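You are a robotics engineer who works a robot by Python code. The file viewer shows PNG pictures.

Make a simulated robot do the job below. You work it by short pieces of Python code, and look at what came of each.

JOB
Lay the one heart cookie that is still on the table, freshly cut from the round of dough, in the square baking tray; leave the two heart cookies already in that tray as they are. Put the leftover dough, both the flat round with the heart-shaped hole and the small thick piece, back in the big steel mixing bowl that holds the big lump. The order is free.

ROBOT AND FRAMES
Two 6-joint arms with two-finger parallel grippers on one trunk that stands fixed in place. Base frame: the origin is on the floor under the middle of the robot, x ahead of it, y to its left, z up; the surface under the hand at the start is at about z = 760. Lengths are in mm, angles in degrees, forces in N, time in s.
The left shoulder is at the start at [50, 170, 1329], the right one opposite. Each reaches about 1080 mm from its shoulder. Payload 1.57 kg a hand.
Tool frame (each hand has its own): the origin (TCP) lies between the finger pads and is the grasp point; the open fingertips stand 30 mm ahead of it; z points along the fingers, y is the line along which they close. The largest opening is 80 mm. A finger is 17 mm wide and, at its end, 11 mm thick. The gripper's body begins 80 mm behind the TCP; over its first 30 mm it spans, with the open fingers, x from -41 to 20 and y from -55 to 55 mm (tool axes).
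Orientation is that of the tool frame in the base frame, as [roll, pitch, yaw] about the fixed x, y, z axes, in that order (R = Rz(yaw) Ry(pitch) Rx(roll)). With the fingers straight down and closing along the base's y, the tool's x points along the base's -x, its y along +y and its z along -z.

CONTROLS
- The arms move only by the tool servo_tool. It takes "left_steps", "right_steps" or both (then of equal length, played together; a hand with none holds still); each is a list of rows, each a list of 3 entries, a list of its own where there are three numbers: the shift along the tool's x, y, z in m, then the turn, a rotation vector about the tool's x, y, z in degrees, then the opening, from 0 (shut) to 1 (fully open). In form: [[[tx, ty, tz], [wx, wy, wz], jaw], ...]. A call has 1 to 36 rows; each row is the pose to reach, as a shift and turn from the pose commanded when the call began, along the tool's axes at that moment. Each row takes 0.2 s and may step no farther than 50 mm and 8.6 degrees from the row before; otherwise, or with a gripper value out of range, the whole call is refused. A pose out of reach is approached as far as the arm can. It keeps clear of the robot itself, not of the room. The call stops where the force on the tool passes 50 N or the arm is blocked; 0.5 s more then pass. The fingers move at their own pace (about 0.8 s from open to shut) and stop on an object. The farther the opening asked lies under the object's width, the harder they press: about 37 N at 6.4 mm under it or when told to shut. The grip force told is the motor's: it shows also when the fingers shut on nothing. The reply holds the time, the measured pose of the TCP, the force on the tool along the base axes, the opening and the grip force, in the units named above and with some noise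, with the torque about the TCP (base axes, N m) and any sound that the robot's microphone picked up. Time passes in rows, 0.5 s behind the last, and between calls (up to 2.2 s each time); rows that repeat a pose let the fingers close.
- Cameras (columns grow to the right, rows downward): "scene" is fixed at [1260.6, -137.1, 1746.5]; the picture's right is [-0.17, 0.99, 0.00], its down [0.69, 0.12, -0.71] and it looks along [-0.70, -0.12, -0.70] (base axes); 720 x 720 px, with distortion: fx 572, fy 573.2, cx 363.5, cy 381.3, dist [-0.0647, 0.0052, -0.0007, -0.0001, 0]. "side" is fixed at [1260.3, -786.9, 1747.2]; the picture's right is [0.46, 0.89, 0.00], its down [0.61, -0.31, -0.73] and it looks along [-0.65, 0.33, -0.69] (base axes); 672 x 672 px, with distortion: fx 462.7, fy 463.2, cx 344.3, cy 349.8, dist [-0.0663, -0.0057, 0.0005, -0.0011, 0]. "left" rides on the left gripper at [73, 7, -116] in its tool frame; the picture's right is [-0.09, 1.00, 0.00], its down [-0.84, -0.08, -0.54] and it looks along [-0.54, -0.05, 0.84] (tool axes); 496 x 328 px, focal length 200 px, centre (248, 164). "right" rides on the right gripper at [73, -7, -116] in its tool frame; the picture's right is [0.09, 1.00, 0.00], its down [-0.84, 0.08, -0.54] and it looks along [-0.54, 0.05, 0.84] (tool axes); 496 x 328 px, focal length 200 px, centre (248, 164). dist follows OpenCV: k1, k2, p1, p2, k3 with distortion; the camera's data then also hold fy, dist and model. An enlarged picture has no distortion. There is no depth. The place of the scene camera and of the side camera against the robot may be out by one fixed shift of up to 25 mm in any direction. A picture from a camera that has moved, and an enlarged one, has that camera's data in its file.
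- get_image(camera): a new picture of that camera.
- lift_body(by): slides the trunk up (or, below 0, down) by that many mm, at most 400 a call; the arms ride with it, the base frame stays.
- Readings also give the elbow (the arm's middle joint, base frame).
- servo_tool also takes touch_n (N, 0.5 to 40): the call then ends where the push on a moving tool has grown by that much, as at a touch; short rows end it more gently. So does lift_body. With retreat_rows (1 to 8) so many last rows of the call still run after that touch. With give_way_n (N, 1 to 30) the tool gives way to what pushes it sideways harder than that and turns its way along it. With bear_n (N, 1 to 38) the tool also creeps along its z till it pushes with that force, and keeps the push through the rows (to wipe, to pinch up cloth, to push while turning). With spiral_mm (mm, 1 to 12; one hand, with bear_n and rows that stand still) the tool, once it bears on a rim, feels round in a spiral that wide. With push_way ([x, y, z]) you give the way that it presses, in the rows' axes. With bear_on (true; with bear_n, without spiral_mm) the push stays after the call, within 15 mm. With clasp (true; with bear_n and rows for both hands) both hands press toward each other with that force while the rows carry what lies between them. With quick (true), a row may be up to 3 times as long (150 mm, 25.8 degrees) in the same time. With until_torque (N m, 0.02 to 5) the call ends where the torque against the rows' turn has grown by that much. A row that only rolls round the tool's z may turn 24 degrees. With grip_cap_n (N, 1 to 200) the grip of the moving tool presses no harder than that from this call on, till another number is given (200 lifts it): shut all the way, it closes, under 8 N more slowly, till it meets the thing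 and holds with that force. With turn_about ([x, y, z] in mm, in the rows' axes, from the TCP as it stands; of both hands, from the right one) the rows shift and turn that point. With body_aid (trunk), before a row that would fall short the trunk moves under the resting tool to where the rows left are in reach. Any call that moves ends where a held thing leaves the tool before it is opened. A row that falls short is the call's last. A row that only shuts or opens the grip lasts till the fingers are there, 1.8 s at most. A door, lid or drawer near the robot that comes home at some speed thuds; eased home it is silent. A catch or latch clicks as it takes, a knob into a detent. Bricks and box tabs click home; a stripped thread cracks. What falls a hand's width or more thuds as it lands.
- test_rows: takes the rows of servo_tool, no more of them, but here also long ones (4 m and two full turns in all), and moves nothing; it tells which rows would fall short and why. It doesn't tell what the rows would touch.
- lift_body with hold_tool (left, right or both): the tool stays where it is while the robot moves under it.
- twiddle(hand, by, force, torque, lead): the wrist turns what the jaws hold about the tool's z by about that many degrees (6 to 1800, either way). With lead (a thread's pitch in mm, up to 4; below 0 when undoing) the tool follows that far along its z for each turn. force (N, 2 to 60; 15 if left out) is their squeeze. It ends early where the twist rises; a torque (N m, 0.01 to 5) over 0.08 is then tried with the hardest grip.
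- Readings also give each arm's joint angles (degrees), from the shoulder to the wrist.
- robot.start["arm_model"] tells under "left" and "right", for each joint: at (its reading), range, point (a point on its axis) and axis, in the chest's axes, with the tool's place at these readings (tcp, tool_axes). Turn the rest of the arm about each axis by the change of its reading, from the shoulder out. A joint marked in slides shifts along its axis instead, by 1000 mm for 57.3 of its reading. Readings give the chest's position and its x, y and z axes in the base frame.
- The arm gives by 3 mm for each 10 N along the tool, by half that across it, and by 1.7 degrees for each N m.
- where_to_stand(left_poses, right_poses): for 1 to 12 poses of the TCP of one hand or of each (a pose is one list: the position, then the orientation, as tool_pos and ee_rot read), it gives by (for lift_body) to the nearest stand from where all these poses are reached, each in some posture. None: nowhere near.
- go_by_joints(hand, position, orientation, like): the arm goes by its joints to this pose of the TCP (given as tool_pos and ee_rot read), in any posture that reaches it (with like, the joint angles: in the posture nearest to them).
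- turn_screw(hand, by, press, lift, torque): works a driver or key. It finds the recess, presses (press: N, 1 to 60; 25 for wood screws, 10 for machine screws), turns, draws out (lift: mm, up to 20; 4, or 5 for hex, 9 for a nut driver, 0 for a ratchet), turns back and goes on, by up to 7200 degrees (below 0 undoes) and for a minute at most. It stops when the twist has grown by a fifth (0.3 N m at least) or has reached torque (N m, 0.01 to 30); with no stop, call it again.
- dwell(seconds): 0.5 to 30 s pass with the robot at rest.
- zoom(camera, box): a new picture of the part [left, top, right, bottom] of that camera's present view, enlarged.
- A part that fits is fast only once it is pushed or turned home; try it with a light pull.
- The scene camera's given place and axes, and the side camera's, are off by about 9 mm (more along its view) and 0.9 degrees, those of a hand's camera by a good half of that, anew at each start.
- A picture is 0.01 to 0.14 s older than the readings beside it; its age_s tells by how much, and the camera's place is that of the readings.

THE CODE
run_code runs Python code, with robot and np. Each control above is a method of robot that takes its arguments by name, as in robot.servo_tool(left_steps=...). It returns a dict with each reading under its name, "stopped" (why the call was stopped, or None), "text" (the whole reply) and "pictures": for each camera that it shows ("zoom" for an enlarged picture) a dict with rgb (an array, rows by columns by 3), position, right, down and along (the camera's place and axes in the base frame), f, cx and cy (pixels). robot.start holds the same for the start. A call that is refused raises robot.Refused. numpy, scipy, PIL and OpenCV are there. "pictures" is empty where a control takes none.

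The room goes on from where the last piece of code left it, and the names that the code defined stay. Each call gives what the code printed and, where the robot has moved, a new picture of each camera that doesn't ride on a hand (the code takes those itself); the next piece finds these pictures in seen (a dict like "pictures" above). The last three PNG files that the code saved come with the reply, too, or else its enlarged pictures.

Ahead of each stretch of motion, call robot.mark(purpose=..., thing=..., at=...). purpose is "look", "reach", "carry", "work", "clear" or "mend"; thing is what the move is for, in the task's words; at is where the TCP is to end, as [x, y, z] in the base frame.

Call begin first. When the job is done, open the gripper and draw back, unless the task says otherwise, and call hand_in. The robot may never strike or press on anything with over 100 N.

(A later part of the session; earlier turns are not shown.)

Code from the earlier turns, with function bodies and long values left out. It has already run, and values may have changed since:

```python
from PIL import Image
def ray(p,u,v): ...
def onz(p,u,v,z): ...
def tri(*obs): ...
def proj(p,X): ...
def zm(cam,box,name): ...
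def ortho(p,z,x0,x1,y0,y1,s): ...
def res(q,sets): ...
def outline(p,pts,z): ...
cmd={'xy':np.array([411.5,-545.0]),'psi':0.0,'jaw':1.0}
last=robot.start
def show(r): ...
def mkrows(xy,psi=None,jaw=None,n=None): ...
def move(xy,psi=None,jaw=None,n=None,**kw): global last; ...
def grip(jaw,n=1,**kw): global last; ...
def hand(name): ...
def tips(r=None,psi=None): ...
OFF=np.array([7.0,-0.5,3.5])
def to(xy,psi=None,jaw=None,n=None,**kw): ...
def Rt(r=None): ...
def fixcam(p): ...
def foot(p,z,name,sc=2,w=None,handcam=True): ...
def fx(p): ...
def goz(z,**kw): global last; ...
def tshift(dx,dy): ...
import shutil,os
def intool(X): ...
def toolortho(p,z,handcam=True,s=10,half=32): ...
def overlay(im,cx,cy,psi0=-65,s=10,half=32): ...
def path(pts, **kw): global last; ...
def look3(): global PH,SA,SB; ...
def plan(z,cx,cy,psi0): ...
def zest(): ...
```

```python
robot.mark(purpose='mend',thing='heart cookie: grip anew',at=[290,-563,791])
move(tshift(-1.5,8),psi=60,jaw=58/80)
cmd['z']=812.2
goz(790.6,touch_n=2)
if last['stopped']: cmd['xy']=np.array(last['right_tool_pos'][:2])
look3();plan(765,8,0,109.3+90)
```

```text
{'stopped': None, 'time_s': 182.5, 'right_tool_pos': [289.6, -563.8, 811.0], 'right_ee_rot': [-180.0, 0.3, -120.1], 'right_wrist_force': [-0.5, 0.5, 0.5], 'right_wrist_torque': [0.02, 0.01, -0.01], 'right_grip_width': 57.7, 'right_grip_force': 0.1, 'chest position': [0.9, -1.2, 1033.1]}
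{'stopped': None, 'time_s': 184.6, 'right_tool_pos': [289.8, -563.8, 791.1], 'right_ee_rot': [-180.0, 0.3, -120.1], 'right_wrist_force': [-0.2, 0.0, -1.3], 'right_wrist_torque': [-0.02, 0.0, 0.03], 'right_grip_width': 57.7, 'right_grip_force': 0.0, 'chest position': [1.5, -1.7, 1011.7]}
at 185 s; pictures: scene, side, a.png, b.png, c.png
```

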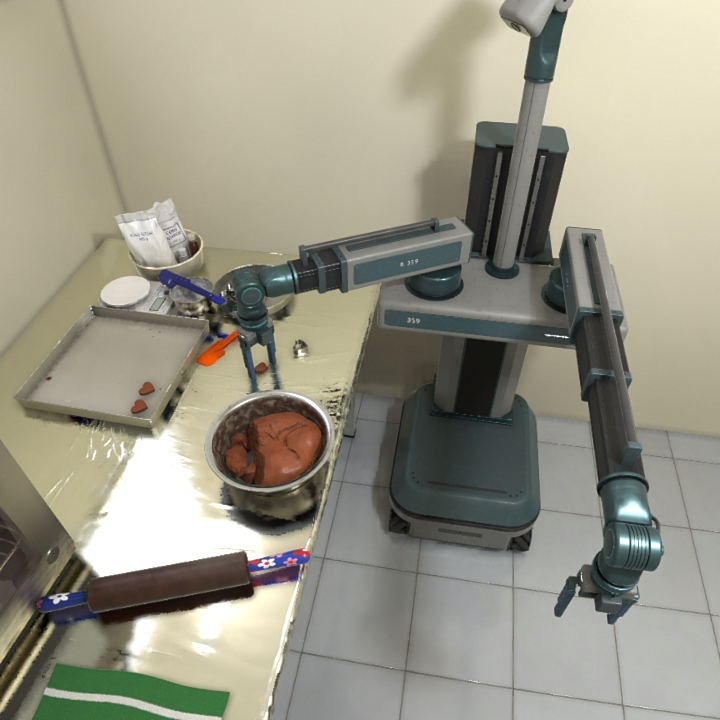

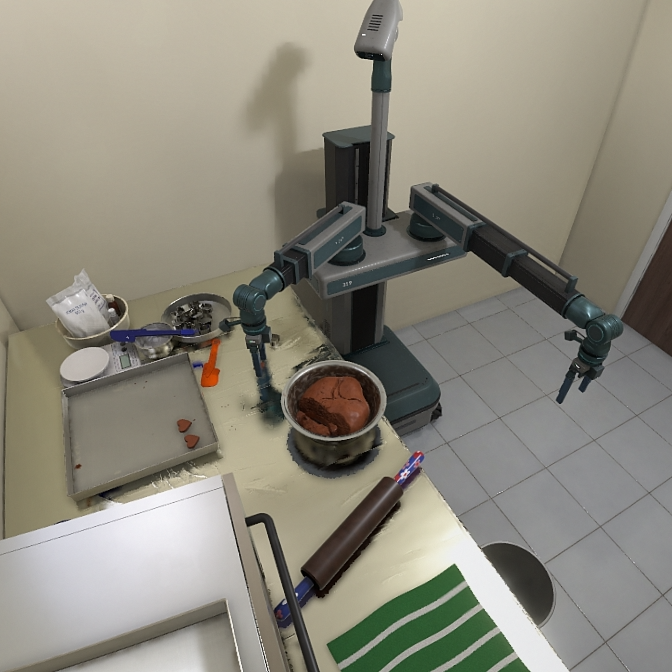

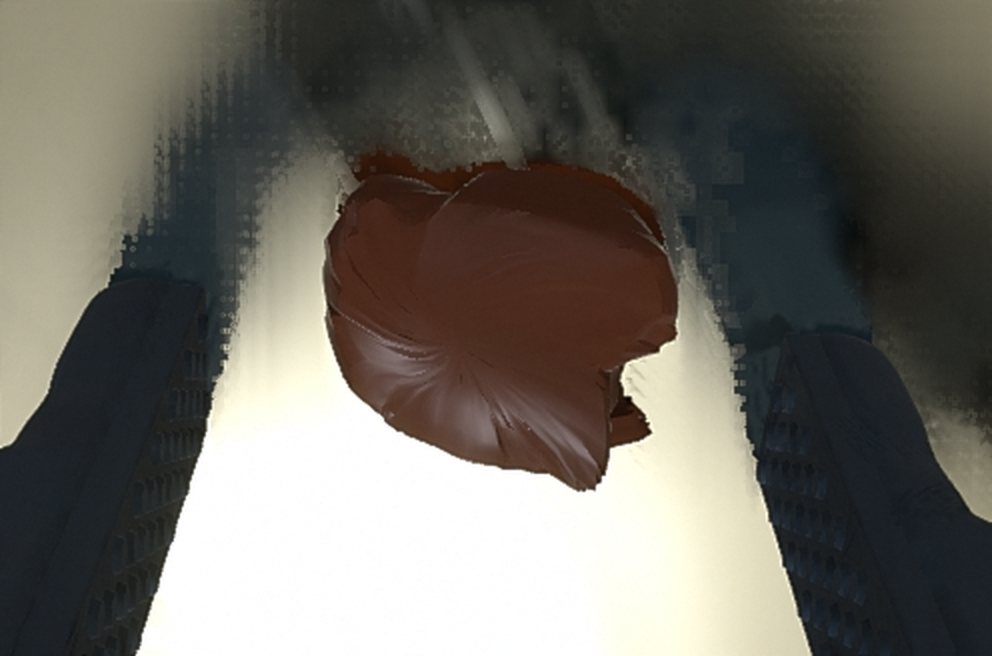

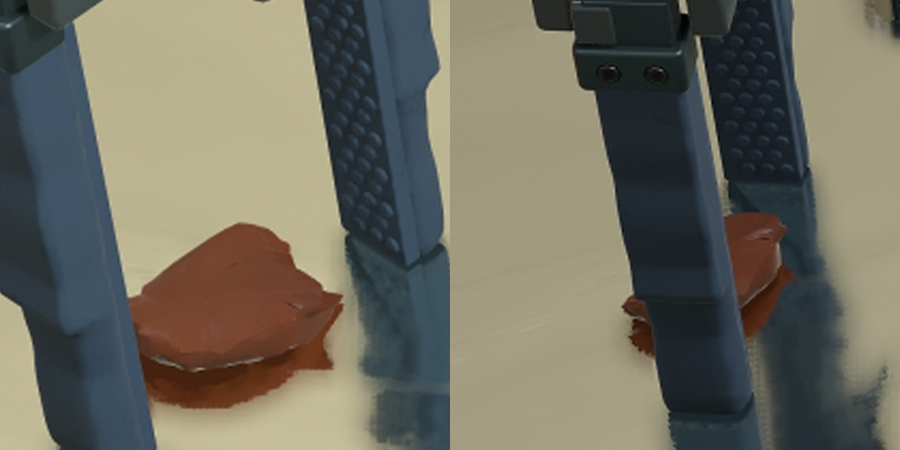

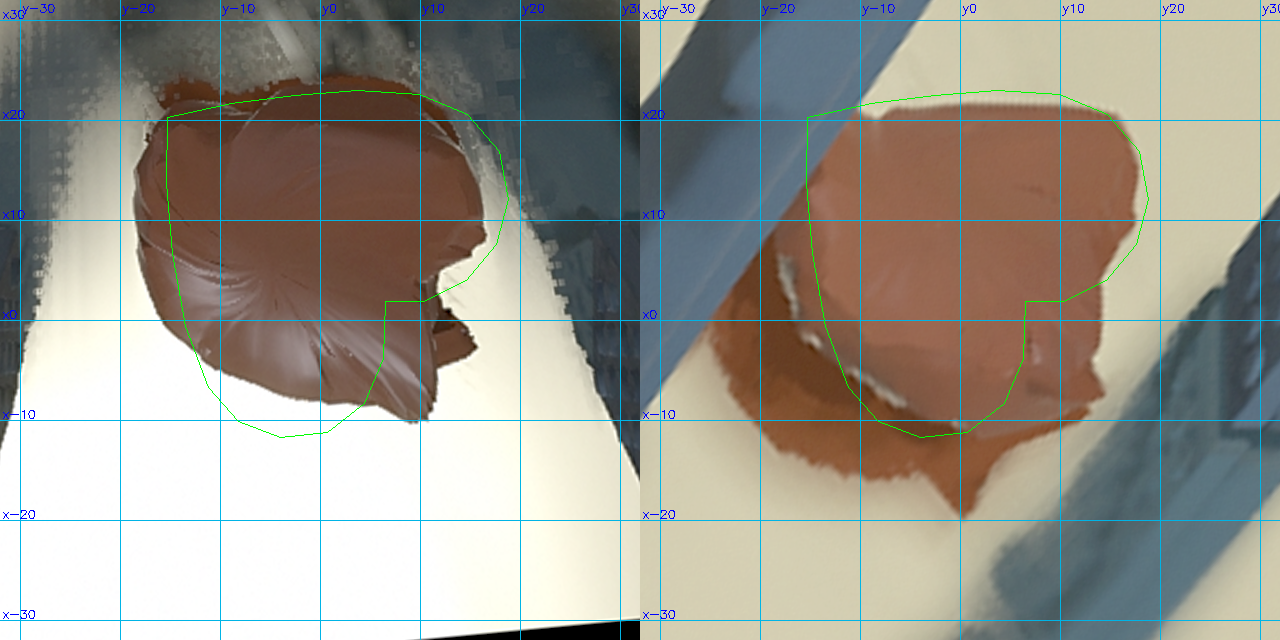

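```python
move(tshift(1.5,-2.5),n=2)
grip(24/80,n=1,grip_cap_n=5)
if last['right_grip_force']>=0.25:
    robot.mark(purpose='carry',thing='heart cookie to the square baking tray',at=[335,-830,793])
    cmd['z']=791.0
    goz(815,touch_n=10)
look3();plan(last['right_tool_pos'][2]-25,6,2,109.3+90)
```

```text
{'stopped': None, 'time_s': 185.3, 'right_tool_pos': [290.3, -566.2, 790.8], 'right_ee_rot': [-180.0, 0.3, -120.3], 'right_wrist_force': [0.4, 0.1, -0.7], 'right_wrist_torque': [-0.02, 0.02, 0.05], 'right_grip_width': 57.7, 'right_grip_force': 0.0, 'chest position': [1.5, -1.7, 1011.7]}
{'stopped': None, 'time_s': 189.1, 'right_tool_pos': [290.2, -565.7, 790.8], 'right_ee_rot': [179.9, 0.2, -120.2], 'right_wrist_force': [-0.4, -0.2, -0.4], 'right_wrist_torque': [-0.02, -0.01, -0.01], 'right_grip_width': 25.0, 'right_grip_force': 0.0, 'chest position': [1.5, -1.7, 1011.7]}
at 189 s; pictures: scene, side, a.png, b.png, c.png
```

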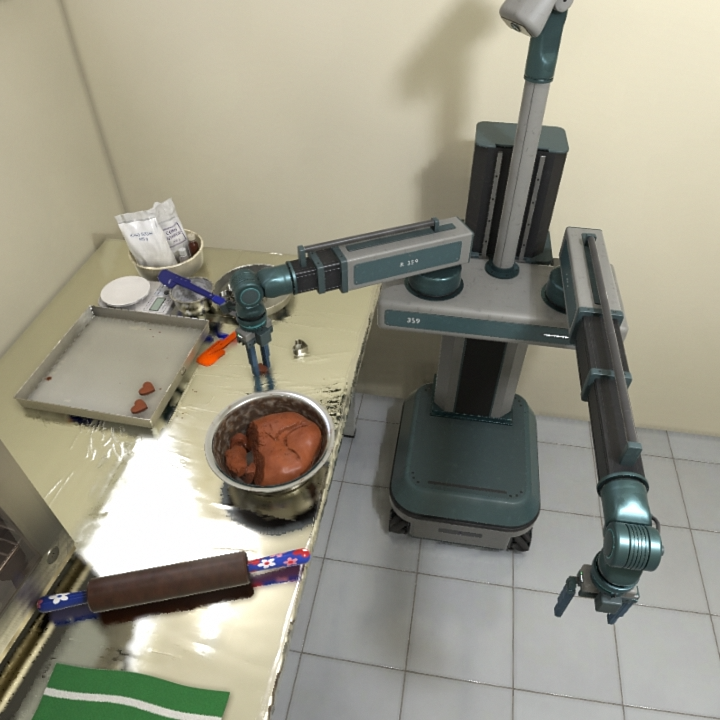

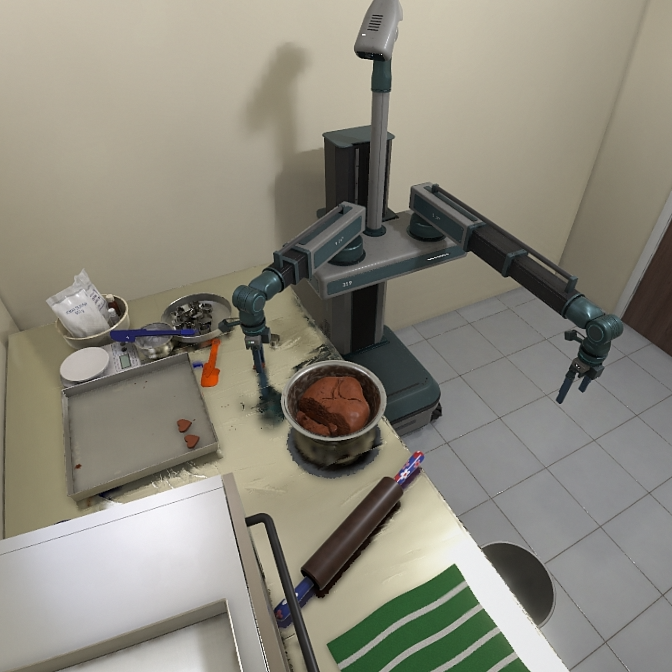

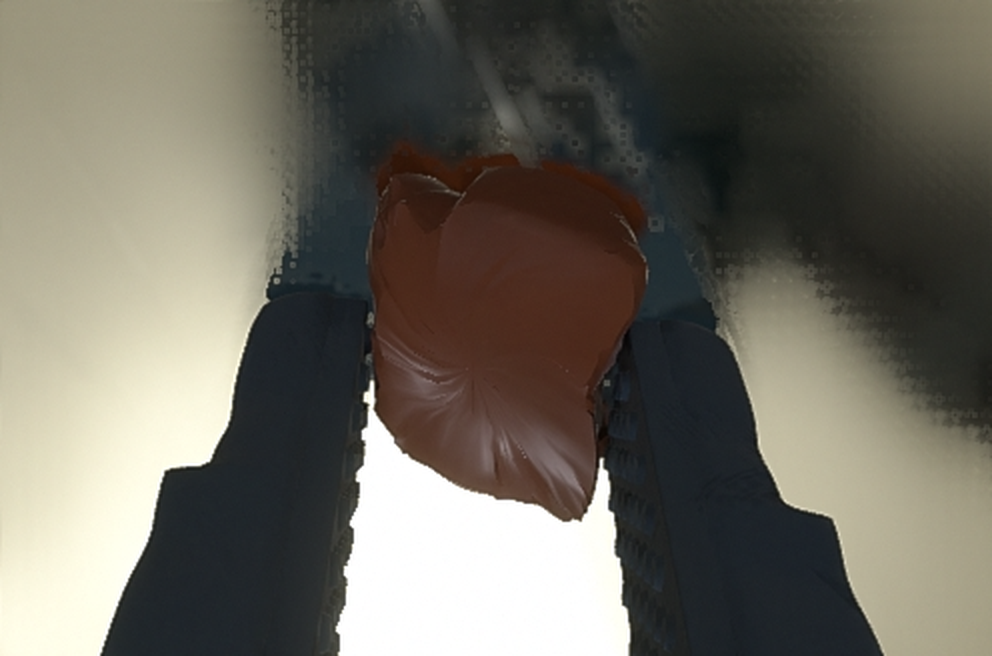

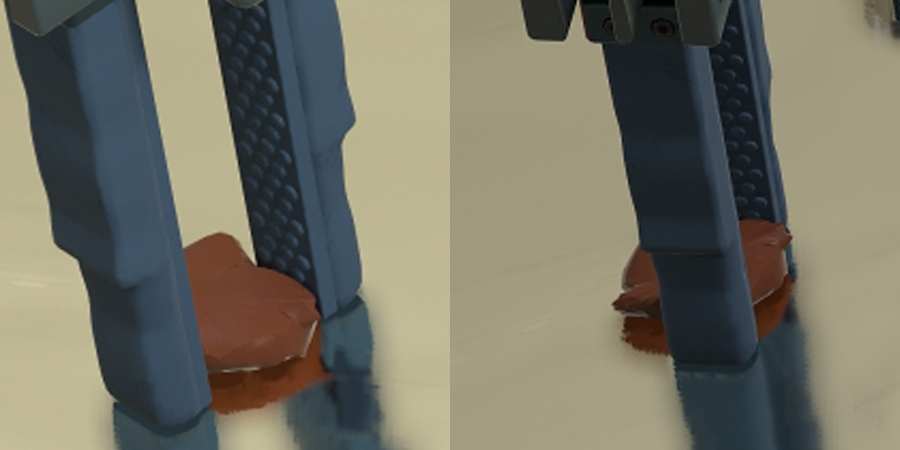

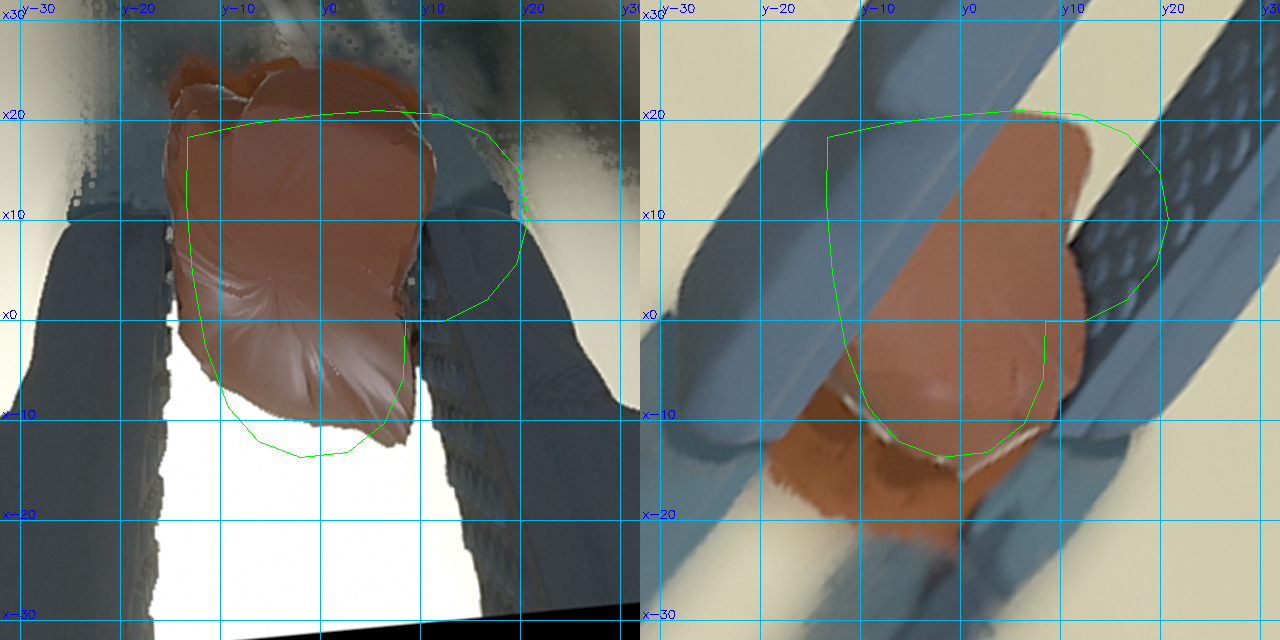

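```python
robot.mark(purpose='carry',thing='heart cookie to the square baking tray',at=[335,-830,793])
cmd['z']=791.0
goz(803,touch_n=10)
look3()
```

```text
{'stopped': None, 'time_s': 190.6, 'right_tool_pos': [291.8, -567.8, 802.6], 'right_ee_rot': [-179.9, 0.5, -120.1], 'right_wrist_force': [0.0, 0.6, 0.0], 'right_wrist_torque': [0.0, 0.0, 0.0], 'right_grip_width': 23.8, 'right_grip_force': 0.1, 'chest position': [1.0, -0.5, 1023.7]}
at 191 s; pictures: scene, side, a.png, b.png
```

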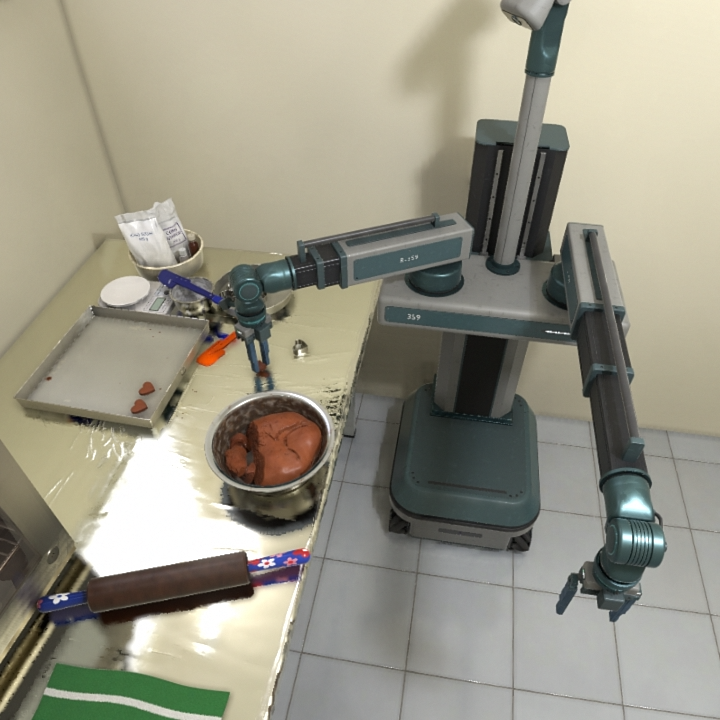

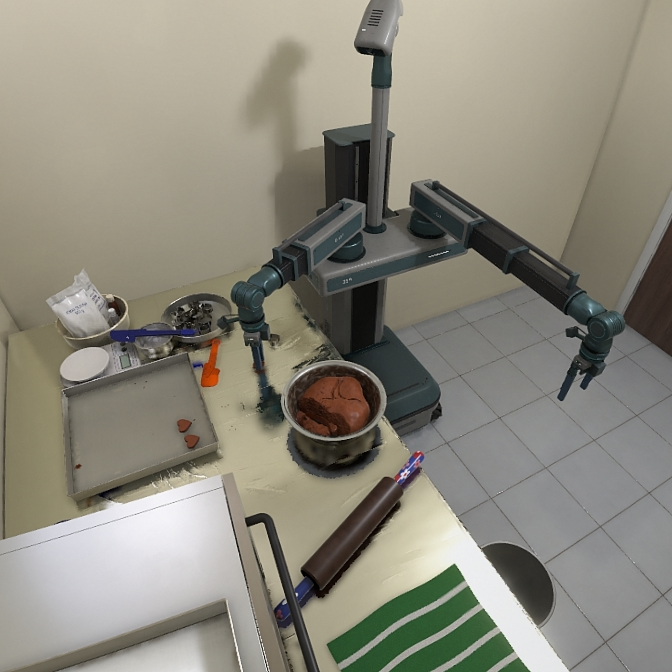

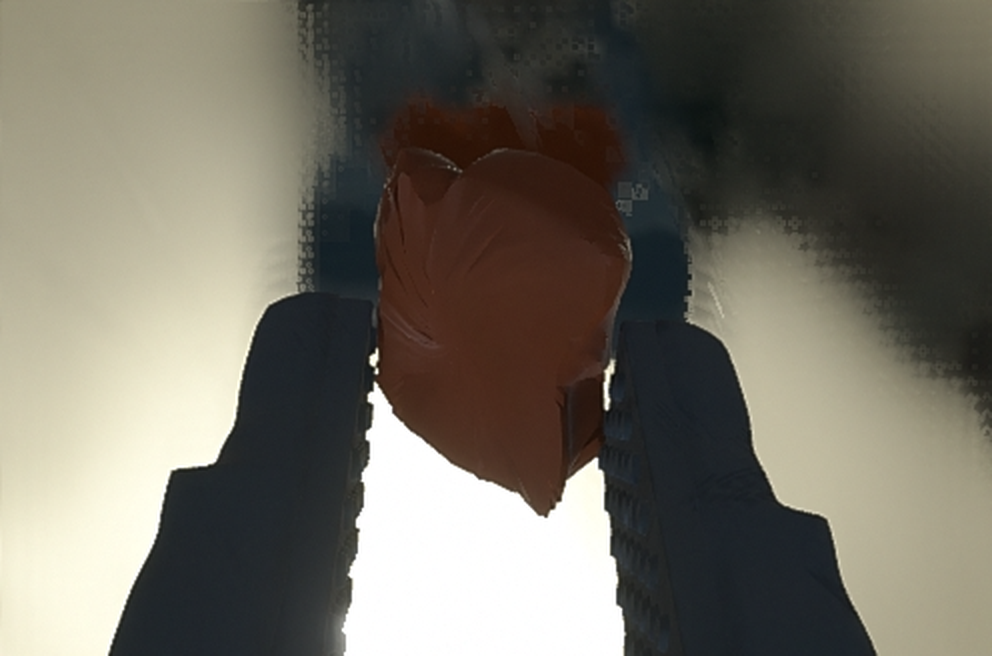

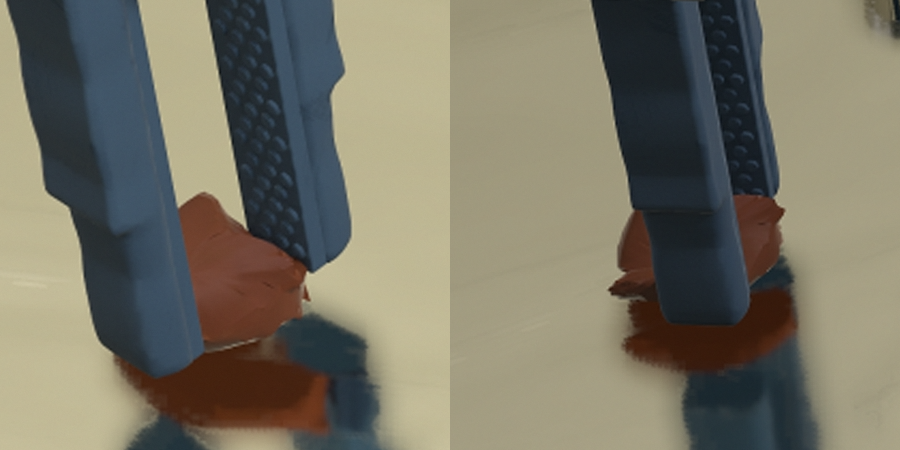

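```python
goz(836,touch_n=10)
PH=zm('right',[183,88,313,174],'a');Image.fromarray(PH['rgb']).resize((992,656),Image.LANCZOS).save('a.png')
S=zm('scene',[230,325,290,385],'b')
```

```text
{'stopped': None, 'time_s': 193.3, 'right_tool_pos': [290.8, -566.1, 835.6], 'right_ee_rot': [-179.9, 0.6, -120.3], 'right_wrist_force': [0.0, -0.2, -0.1], 'right_wrist_torque': [-0.01, 0.02, -0.01], 'right_grip_width': 23.8, 'right_grip_force': 0.0, 'chest position': [0.7, 0.3, 1056.1]}
at 193 s; pictures: scene, side, a.png, b.png
```

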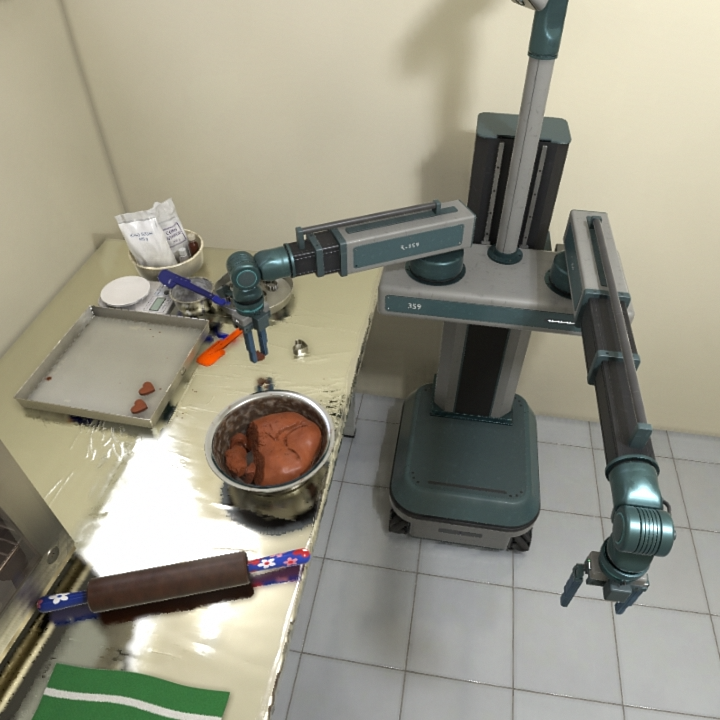

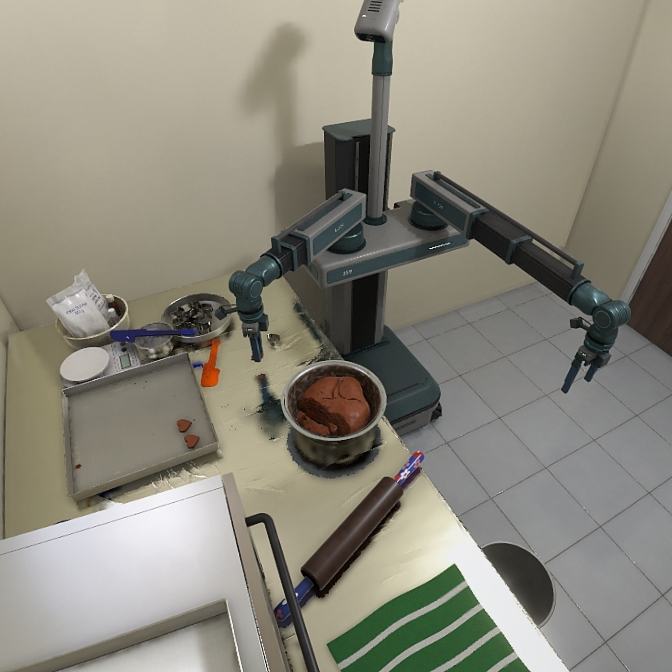

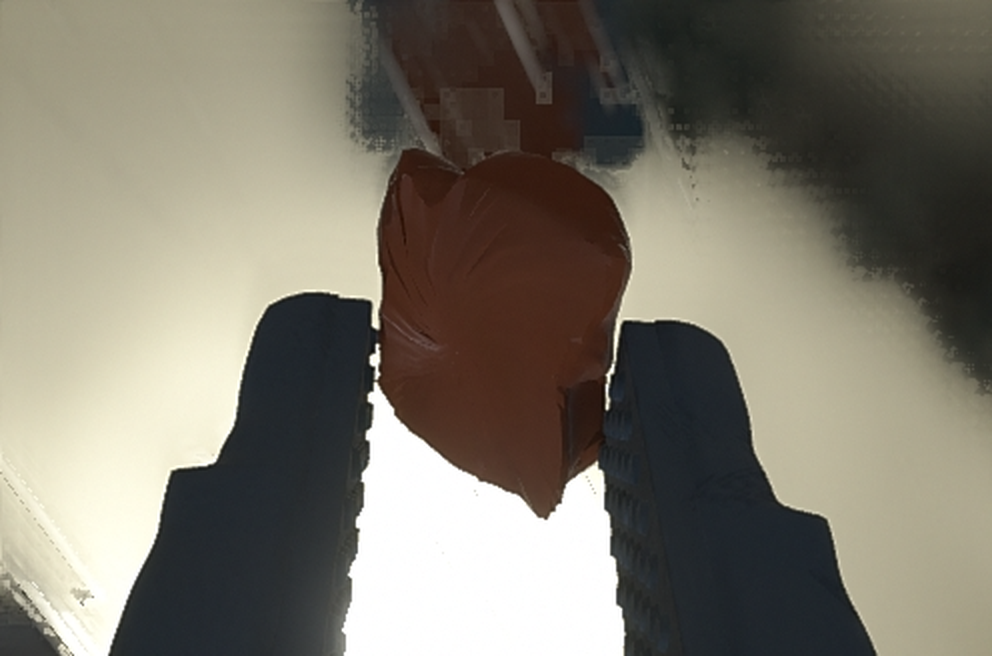

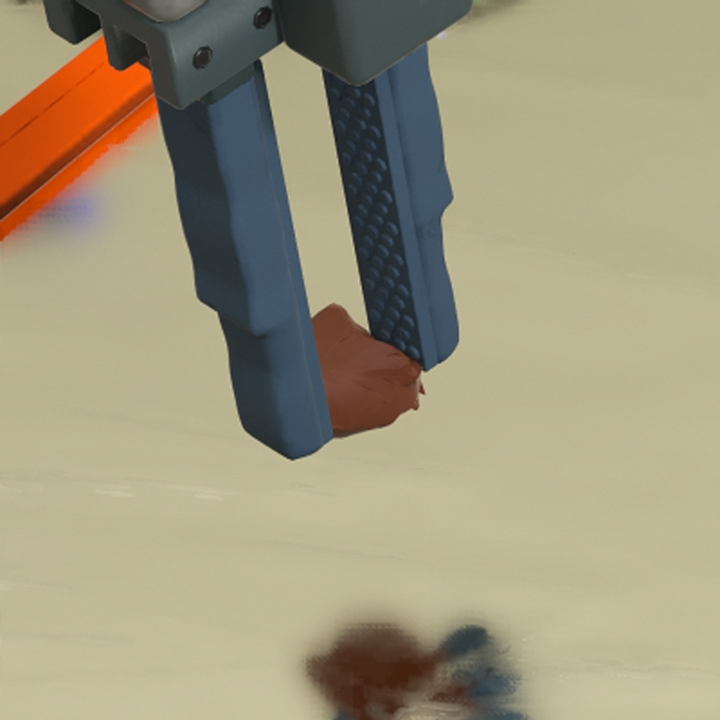

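```python
goz(846,touch_n=10)
move([322,-828],n=22)
PH=zm('right',[183,88,313,174],'a')
if last['stopped'] is None:
    goz(803,touch_n=2)
def lookT():
    global PH,SA,SB
    PH=zm('right',[183,88,313,174],'a');Image.fromarray(PH['rgb']).resize((992,656),Image.LANCZOS).save('a.png')
    X=np.array([318,-835,765])-OFF
    u,v=proj(robot.start['pictures']['scene'],X).round();SA=zm('scene',[int(u-20),int(v-20),int(u+20),int(v+20)],'tmp')
    u,v=proj(robot.start['pictures']['side'],X).round();SB=zm('side',[int(u-20),int(v-20),int(u+20),int(v+20)],'tmp');os.remove('tmp.png')
    Image.fromarray(np.hstack([SA['rgb'][110:560,135:585],SB['rgb'][110:560,110:560]])).save('b.png')
lookT()
```

```text
{'stopped': None, 'time_s': 194.6, 'right_tool_pos': [290.9, -567.0, 844.0], 'right_ee_rot': [-179.9, 0.6, -120.3], 'right_wrist_force': [-0.1, -0.3, 0.4], 'right_wrist_torque': [0.01, 0.01, 0.02], 'right_grip_width': 23.8, 'right_grip_force': 0.1, 'chest position': [1.3, -1.2, 1067.1]}
{'stopped': None, 'time_s': 199.6, 'right_tool_pos': [321.6, -828.6, 845.6], 'right_ee_rot': [-179.9, 0.6, -120.3], 'right_wrist_force': [0.5, -0.4, 0.6], 'right_wrist_torque': [0.04, -0.04, -0.01], 'right_grip_width': 23.8, 'right_grip_force': 0.0, 'chest position': [1.1, -0.8, 1065.0]}
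{'stopped': None, 'time_s': 202.8, 'right_tool_pos': [322.0, -826.7, 802.6], 'right_ee_rot': [-179.9, 0.7, -120.0], 'right_wrist_force': [-0.7, -0.5, -0.5], 'right_wrist_torque': [-0.01, -0.02, -0.04], 'right_grip_width': 23.8, 'right_grip_force': 0.1, 'chest position': [2.0, -1.4, 1023.1]}
at 203 s; pictures: scene, side, a.png, b.png
```

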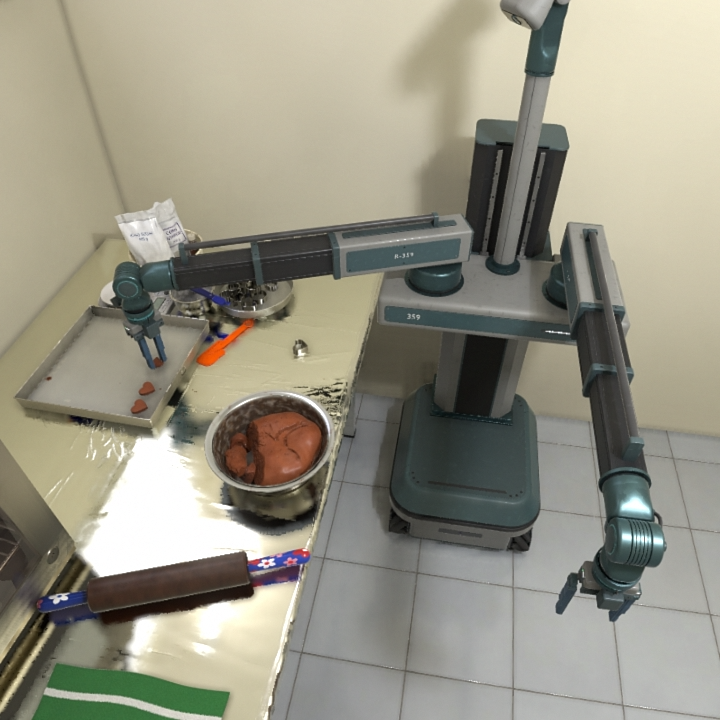

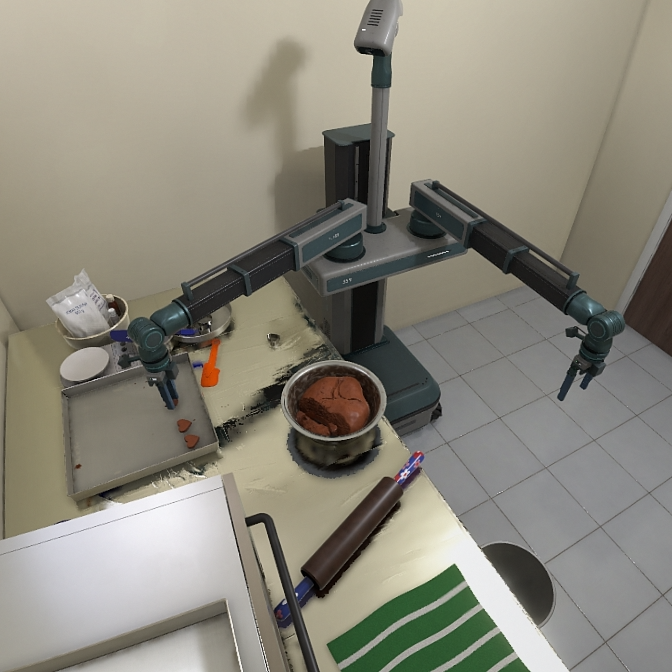

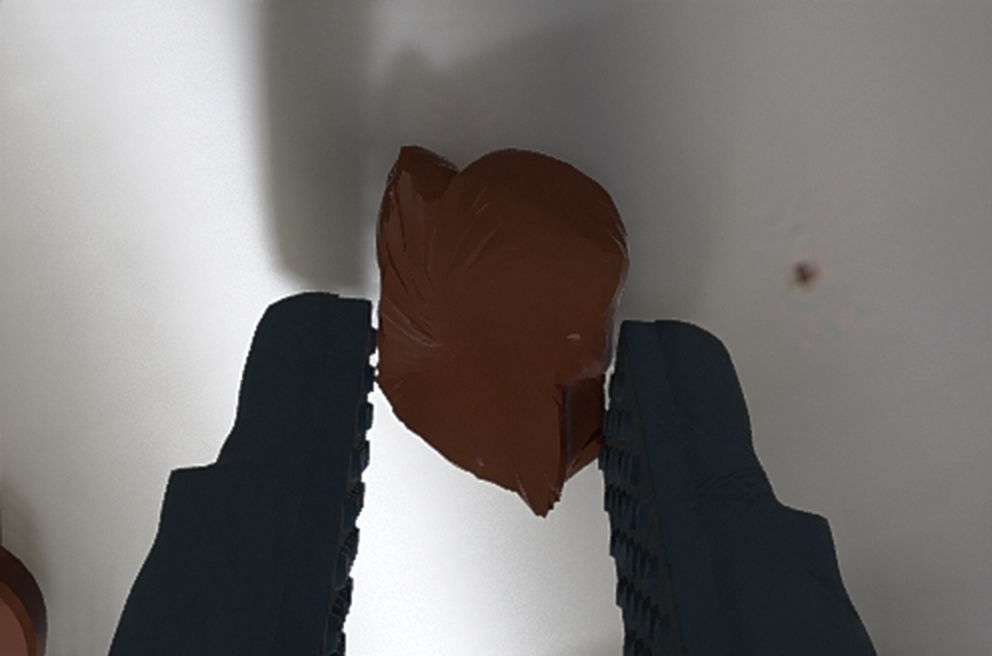

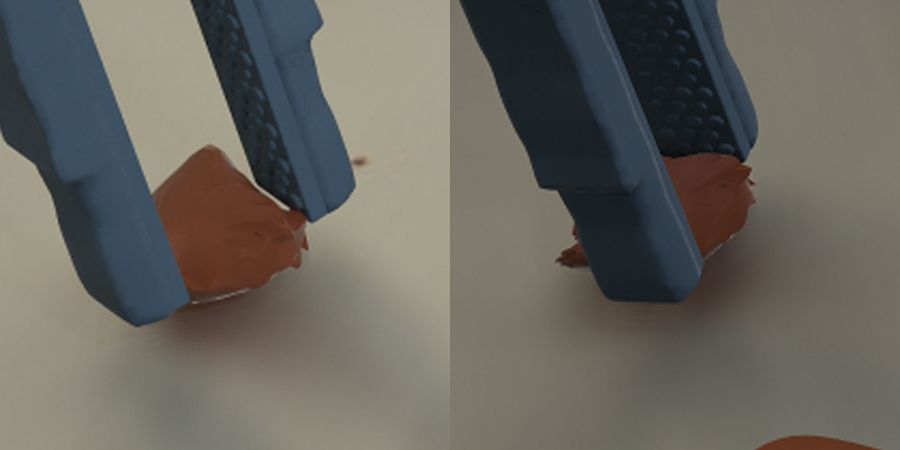

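```python
goz(794.5,touch_n=2)
if last['stopped']: cmd['xy']=np.array(last['right_tool_pos'][:2])
robot.mark(purpose='clear',thing='heart cookie, let go in the tray',at=[322,-828,815])
grip(46/80,n=1,grip_cap_n=200)
goz(815)
lookT();plan(768,6,0,109.3+90)
```

```text
{'stopped': 'the force on the tool changed by as much as was asked; the commanded pose is now the measured one', 'time_s': 204.3, 'right_tool_pos': [322.2, -828.6, 794.4], 'right_ee_rot': [-179.9, 0.7, -120.0], 'right_wrist_force': [1.9, -0.2, 1.5], 'right_wrist_torque': [-0.02, 0.02, -0.02], 'right_grip_width': 23.8, 'right_grip_force': 0.0, 'chest position': [1.0, -1.5, 1015.0]}
{'stopped': None, 'time_s': 205.3, 'right_tool_pos': [321.9, -828.5, 794.4], 'right_ee_rot': [-180.0, 0.7, -120.0], 'right_wrist_force': [1.1, 0.8, 12.5], 'right_wrist_torque': [-0.04, 0.06, 0.03], 'right_grip_width': 45.7, 'right_grip_force': 0.1, 'chest position': [1.0, -1.4, 1015.0]}
{'stopped': None, 'time_s': 206.2, 'right_tool_pos': [322.2, -827.6, 814.7], 'right_ee_rot': [-180.0, 0.7, -120.0], 'right_wrist_force': [0.3, 0.3, -0.1], 'right_wrist_torque': [0.02, 0.04, 0.03], 'right_grip_width': 45.7, 'right_grip_force': 0.1, 'chest position': [0.2, -0.4, 1036.2]}
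at 206 s; pictures: scene, side, a.png, b.png, c.png
```

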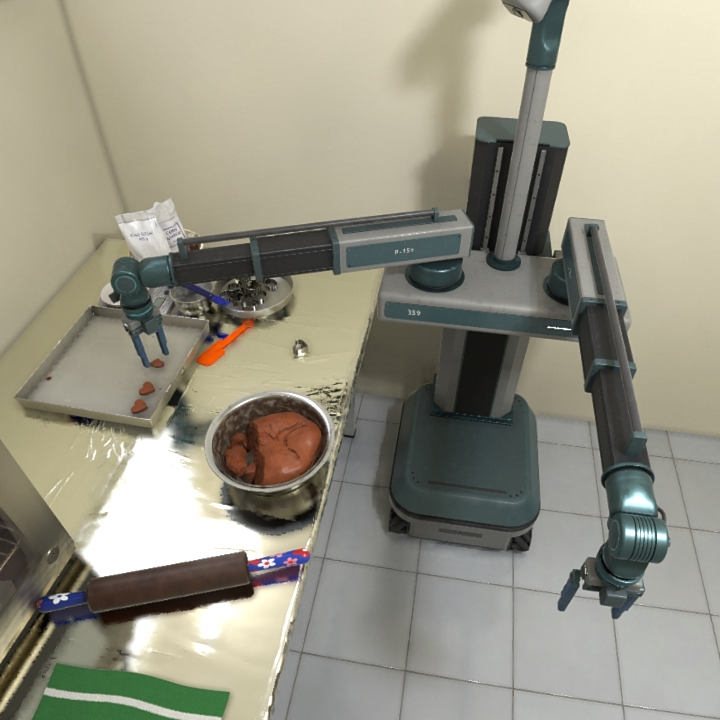

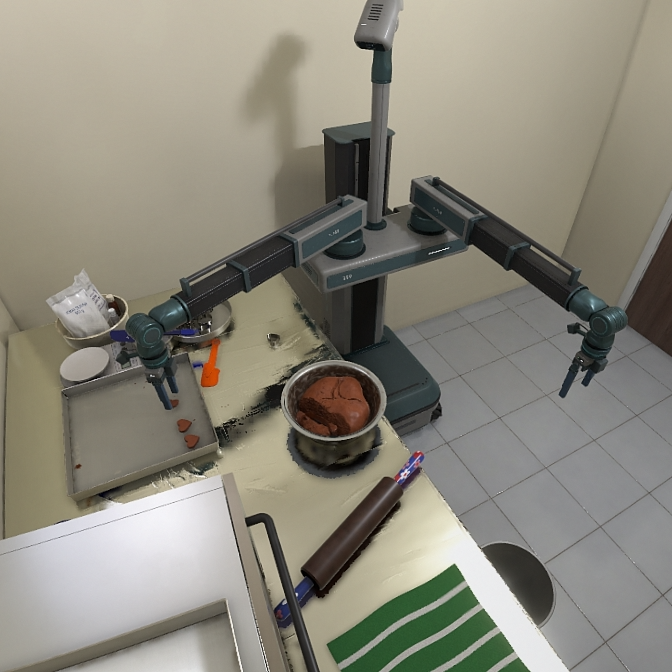

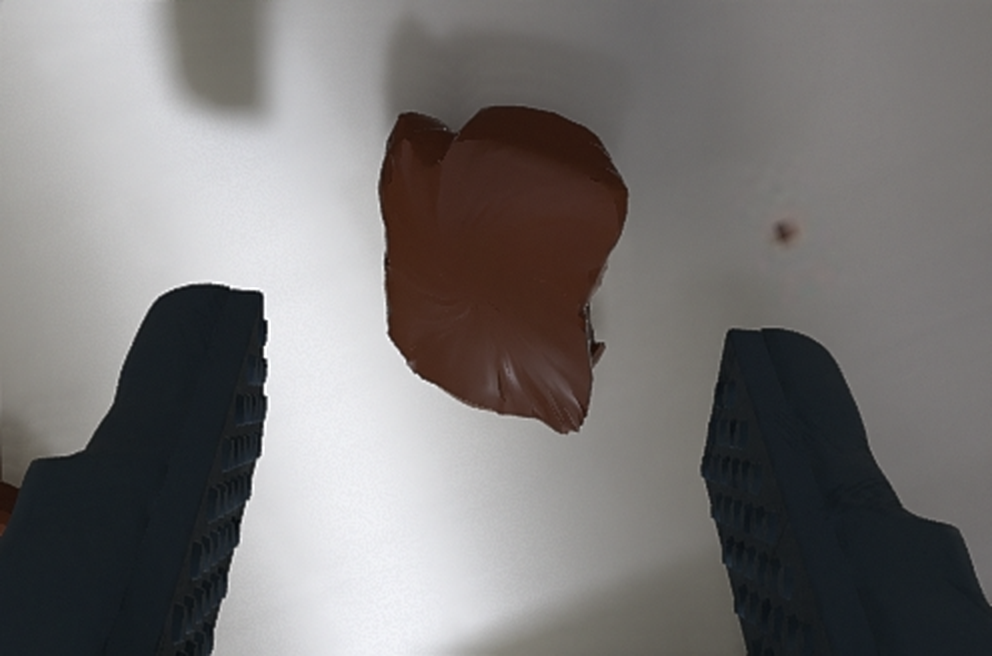

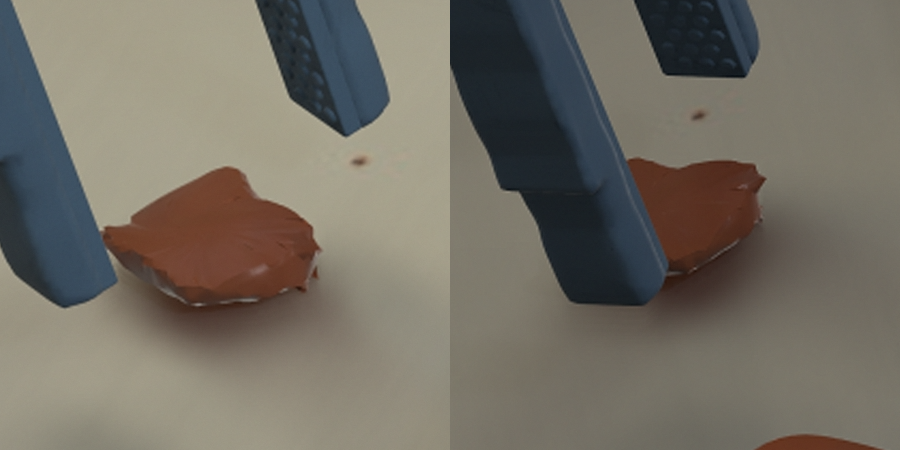

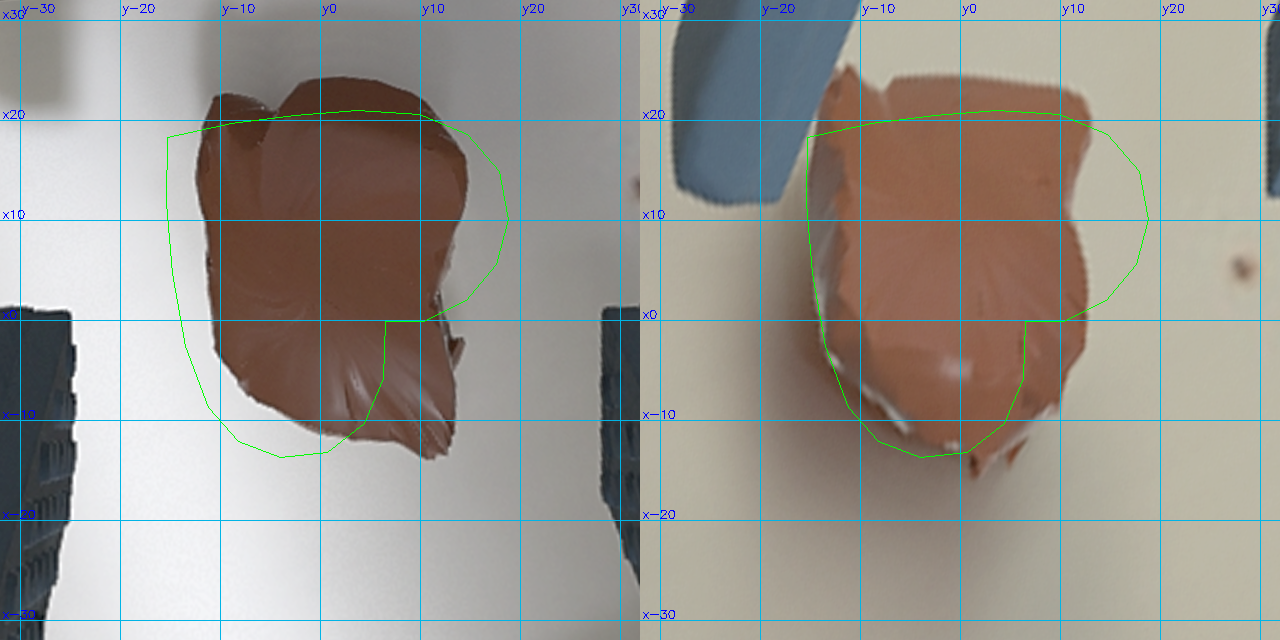

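```python
cmd['psi']=60.0;cmd['z']=815.1
robot.mark(purpose='mend',thing='heart cookie in the tray: flatten and spread its lobes',at=[316,-841,801])
move(tshift(13.5,-1.5),psi=85,jaw=2.5/80)
goz(800.8,touch_n=6)
grip(14/80,n=1)
lookT()
```

```text
{'stopped': None, 'time_s': 207.6, 'right_tool_pos': [316.0, -841.3, 813.9], 'right_ee_rot': [-179.7, 0.7, -95.3], 'right_wrist_force': [0.1, -0.7, 0.2], 'right_wrist_torque': [-0.01, -0.01, -0.03], 'right_grip_width': 3.5, 'right_grip_force': 0.0, 'chest position': [0.2, -0.4, 1036.1]}
{'stopped': None, 'time_s': 209.6, 'right_tool_pos': [316.7, -840.1, 800.3], 'right_ee_rot': [-179.6, 0.3, -94.9], 'right_wrist_force': [-0.2, -0.9, 0.8], 'right_wrist_torque': [0.01, 0.0, -0.01], 'right_grip_width': 2.1, 'right_grip_force': 0.1, 'chest position': [1.6, -1.9, 1021.8]}
{'stopped': None, 'time_s': 210.3, 'right_tool_pos': [316.3, -840.0, 800.3], 'right_ee_rot': [-179.7, 0.4, -94.9], 'right_wrist_force': [-0.4, 0.2, 0.1], 'right_wrist_torque': [-0.01, -0.02, 0.01], 'right_grip_width': 14.5, 'right_grip_force': 0.0, 'chest position': [1.6, -1.9, 1021.8]}
at 210 s; pictures: scene, side, a.png, b.png
```

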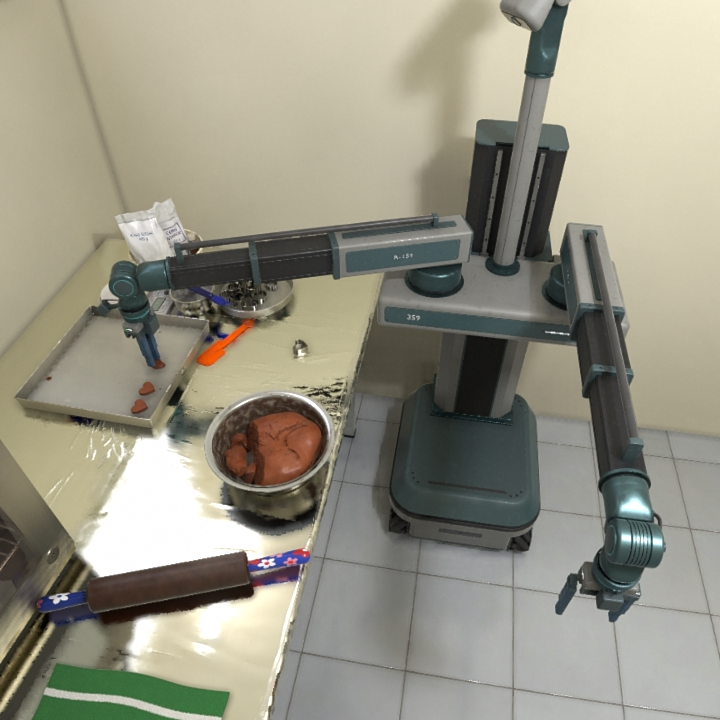

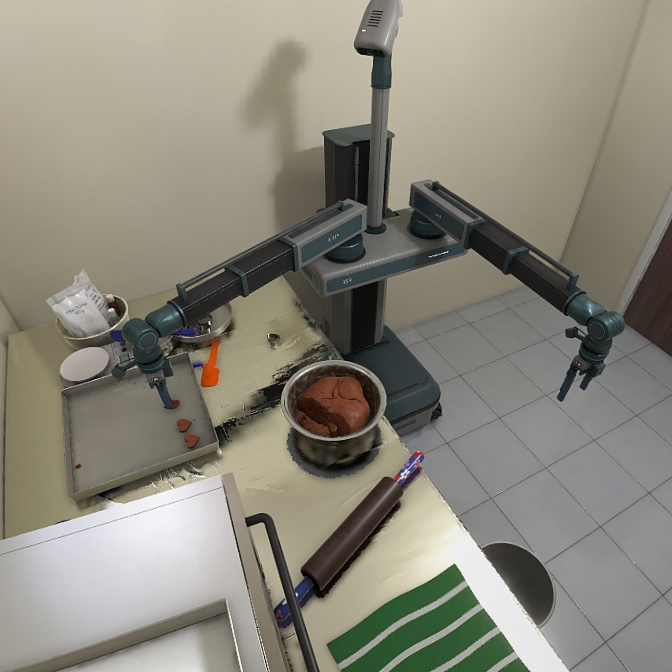

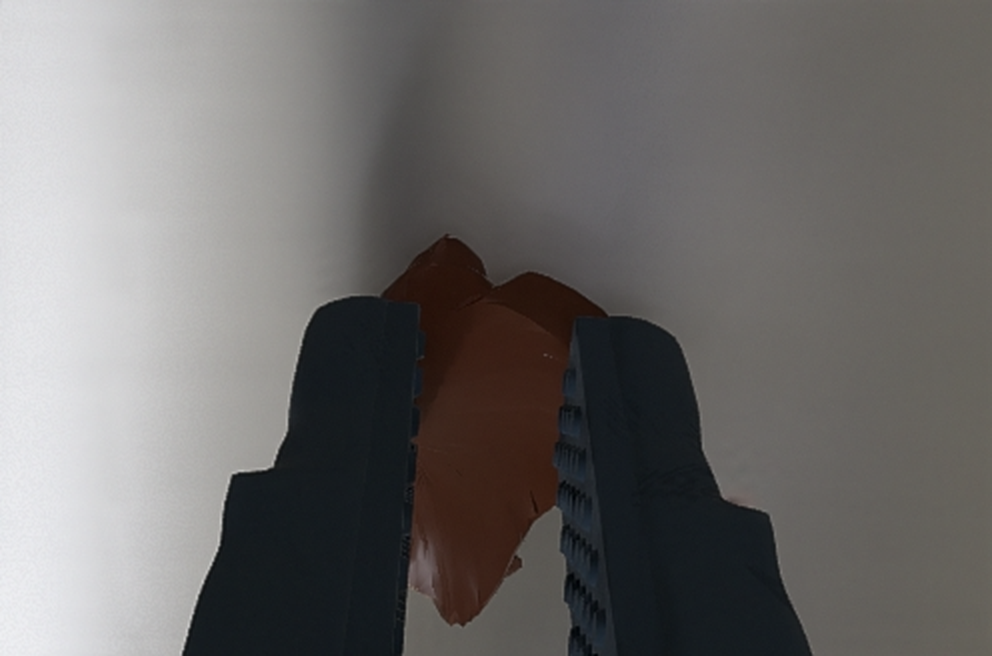

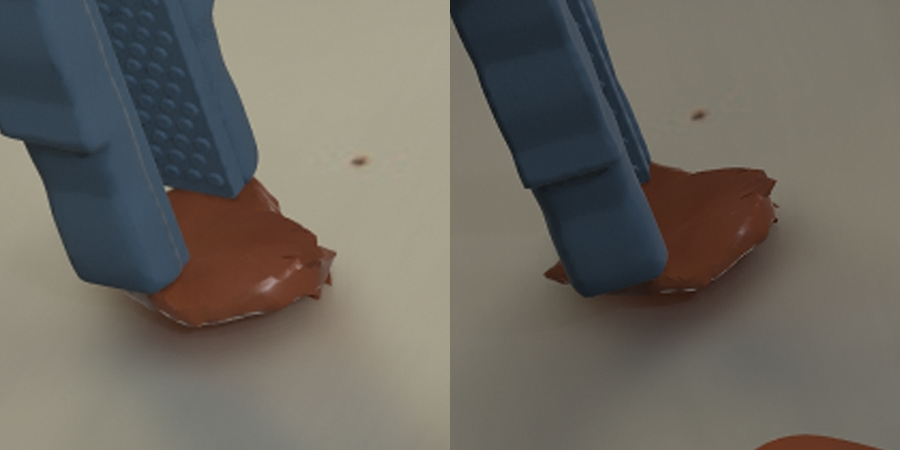

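```python
goz(822)
lookT()
grip(50/80,n=1)
lookT();plan(768,-7,0,159.3+180)
```

```text
{'stopped': None, 'time_s': 211.3, 'right_tool_pos': [316.5, -840.3, 822.7], 'right_ee_rot': [-179.7, 0.4, -94.9], 'right_wrist_force': [-0.5, 0.0, 0.0], 'right_wrist_torque': [0.0, -0.01, 0.01], 'right_grip_width': 14.5, 'right_grip_force': 0.0, 'chest position': [0.4, -2.1, 1043.5]}
{'stopped': None, 'time_s': 212.2, 'right_tool_pos': [316.2, -840.3, 822.7], 'right_ee_rot': [-179.8, 0.4, -94.9], 'right_wrist_force': [0.0, -0.1, 0.2], 'right_wrist_torque': [0.02, 0.06, 0.01], 'right_grip_width': 50.3, 'right_grip_force': 0.0, 'chest position': [0.4, -2.1, 1043.4]}
at 212 s; pictures: scene, side, a.png, b.png, c.png
```

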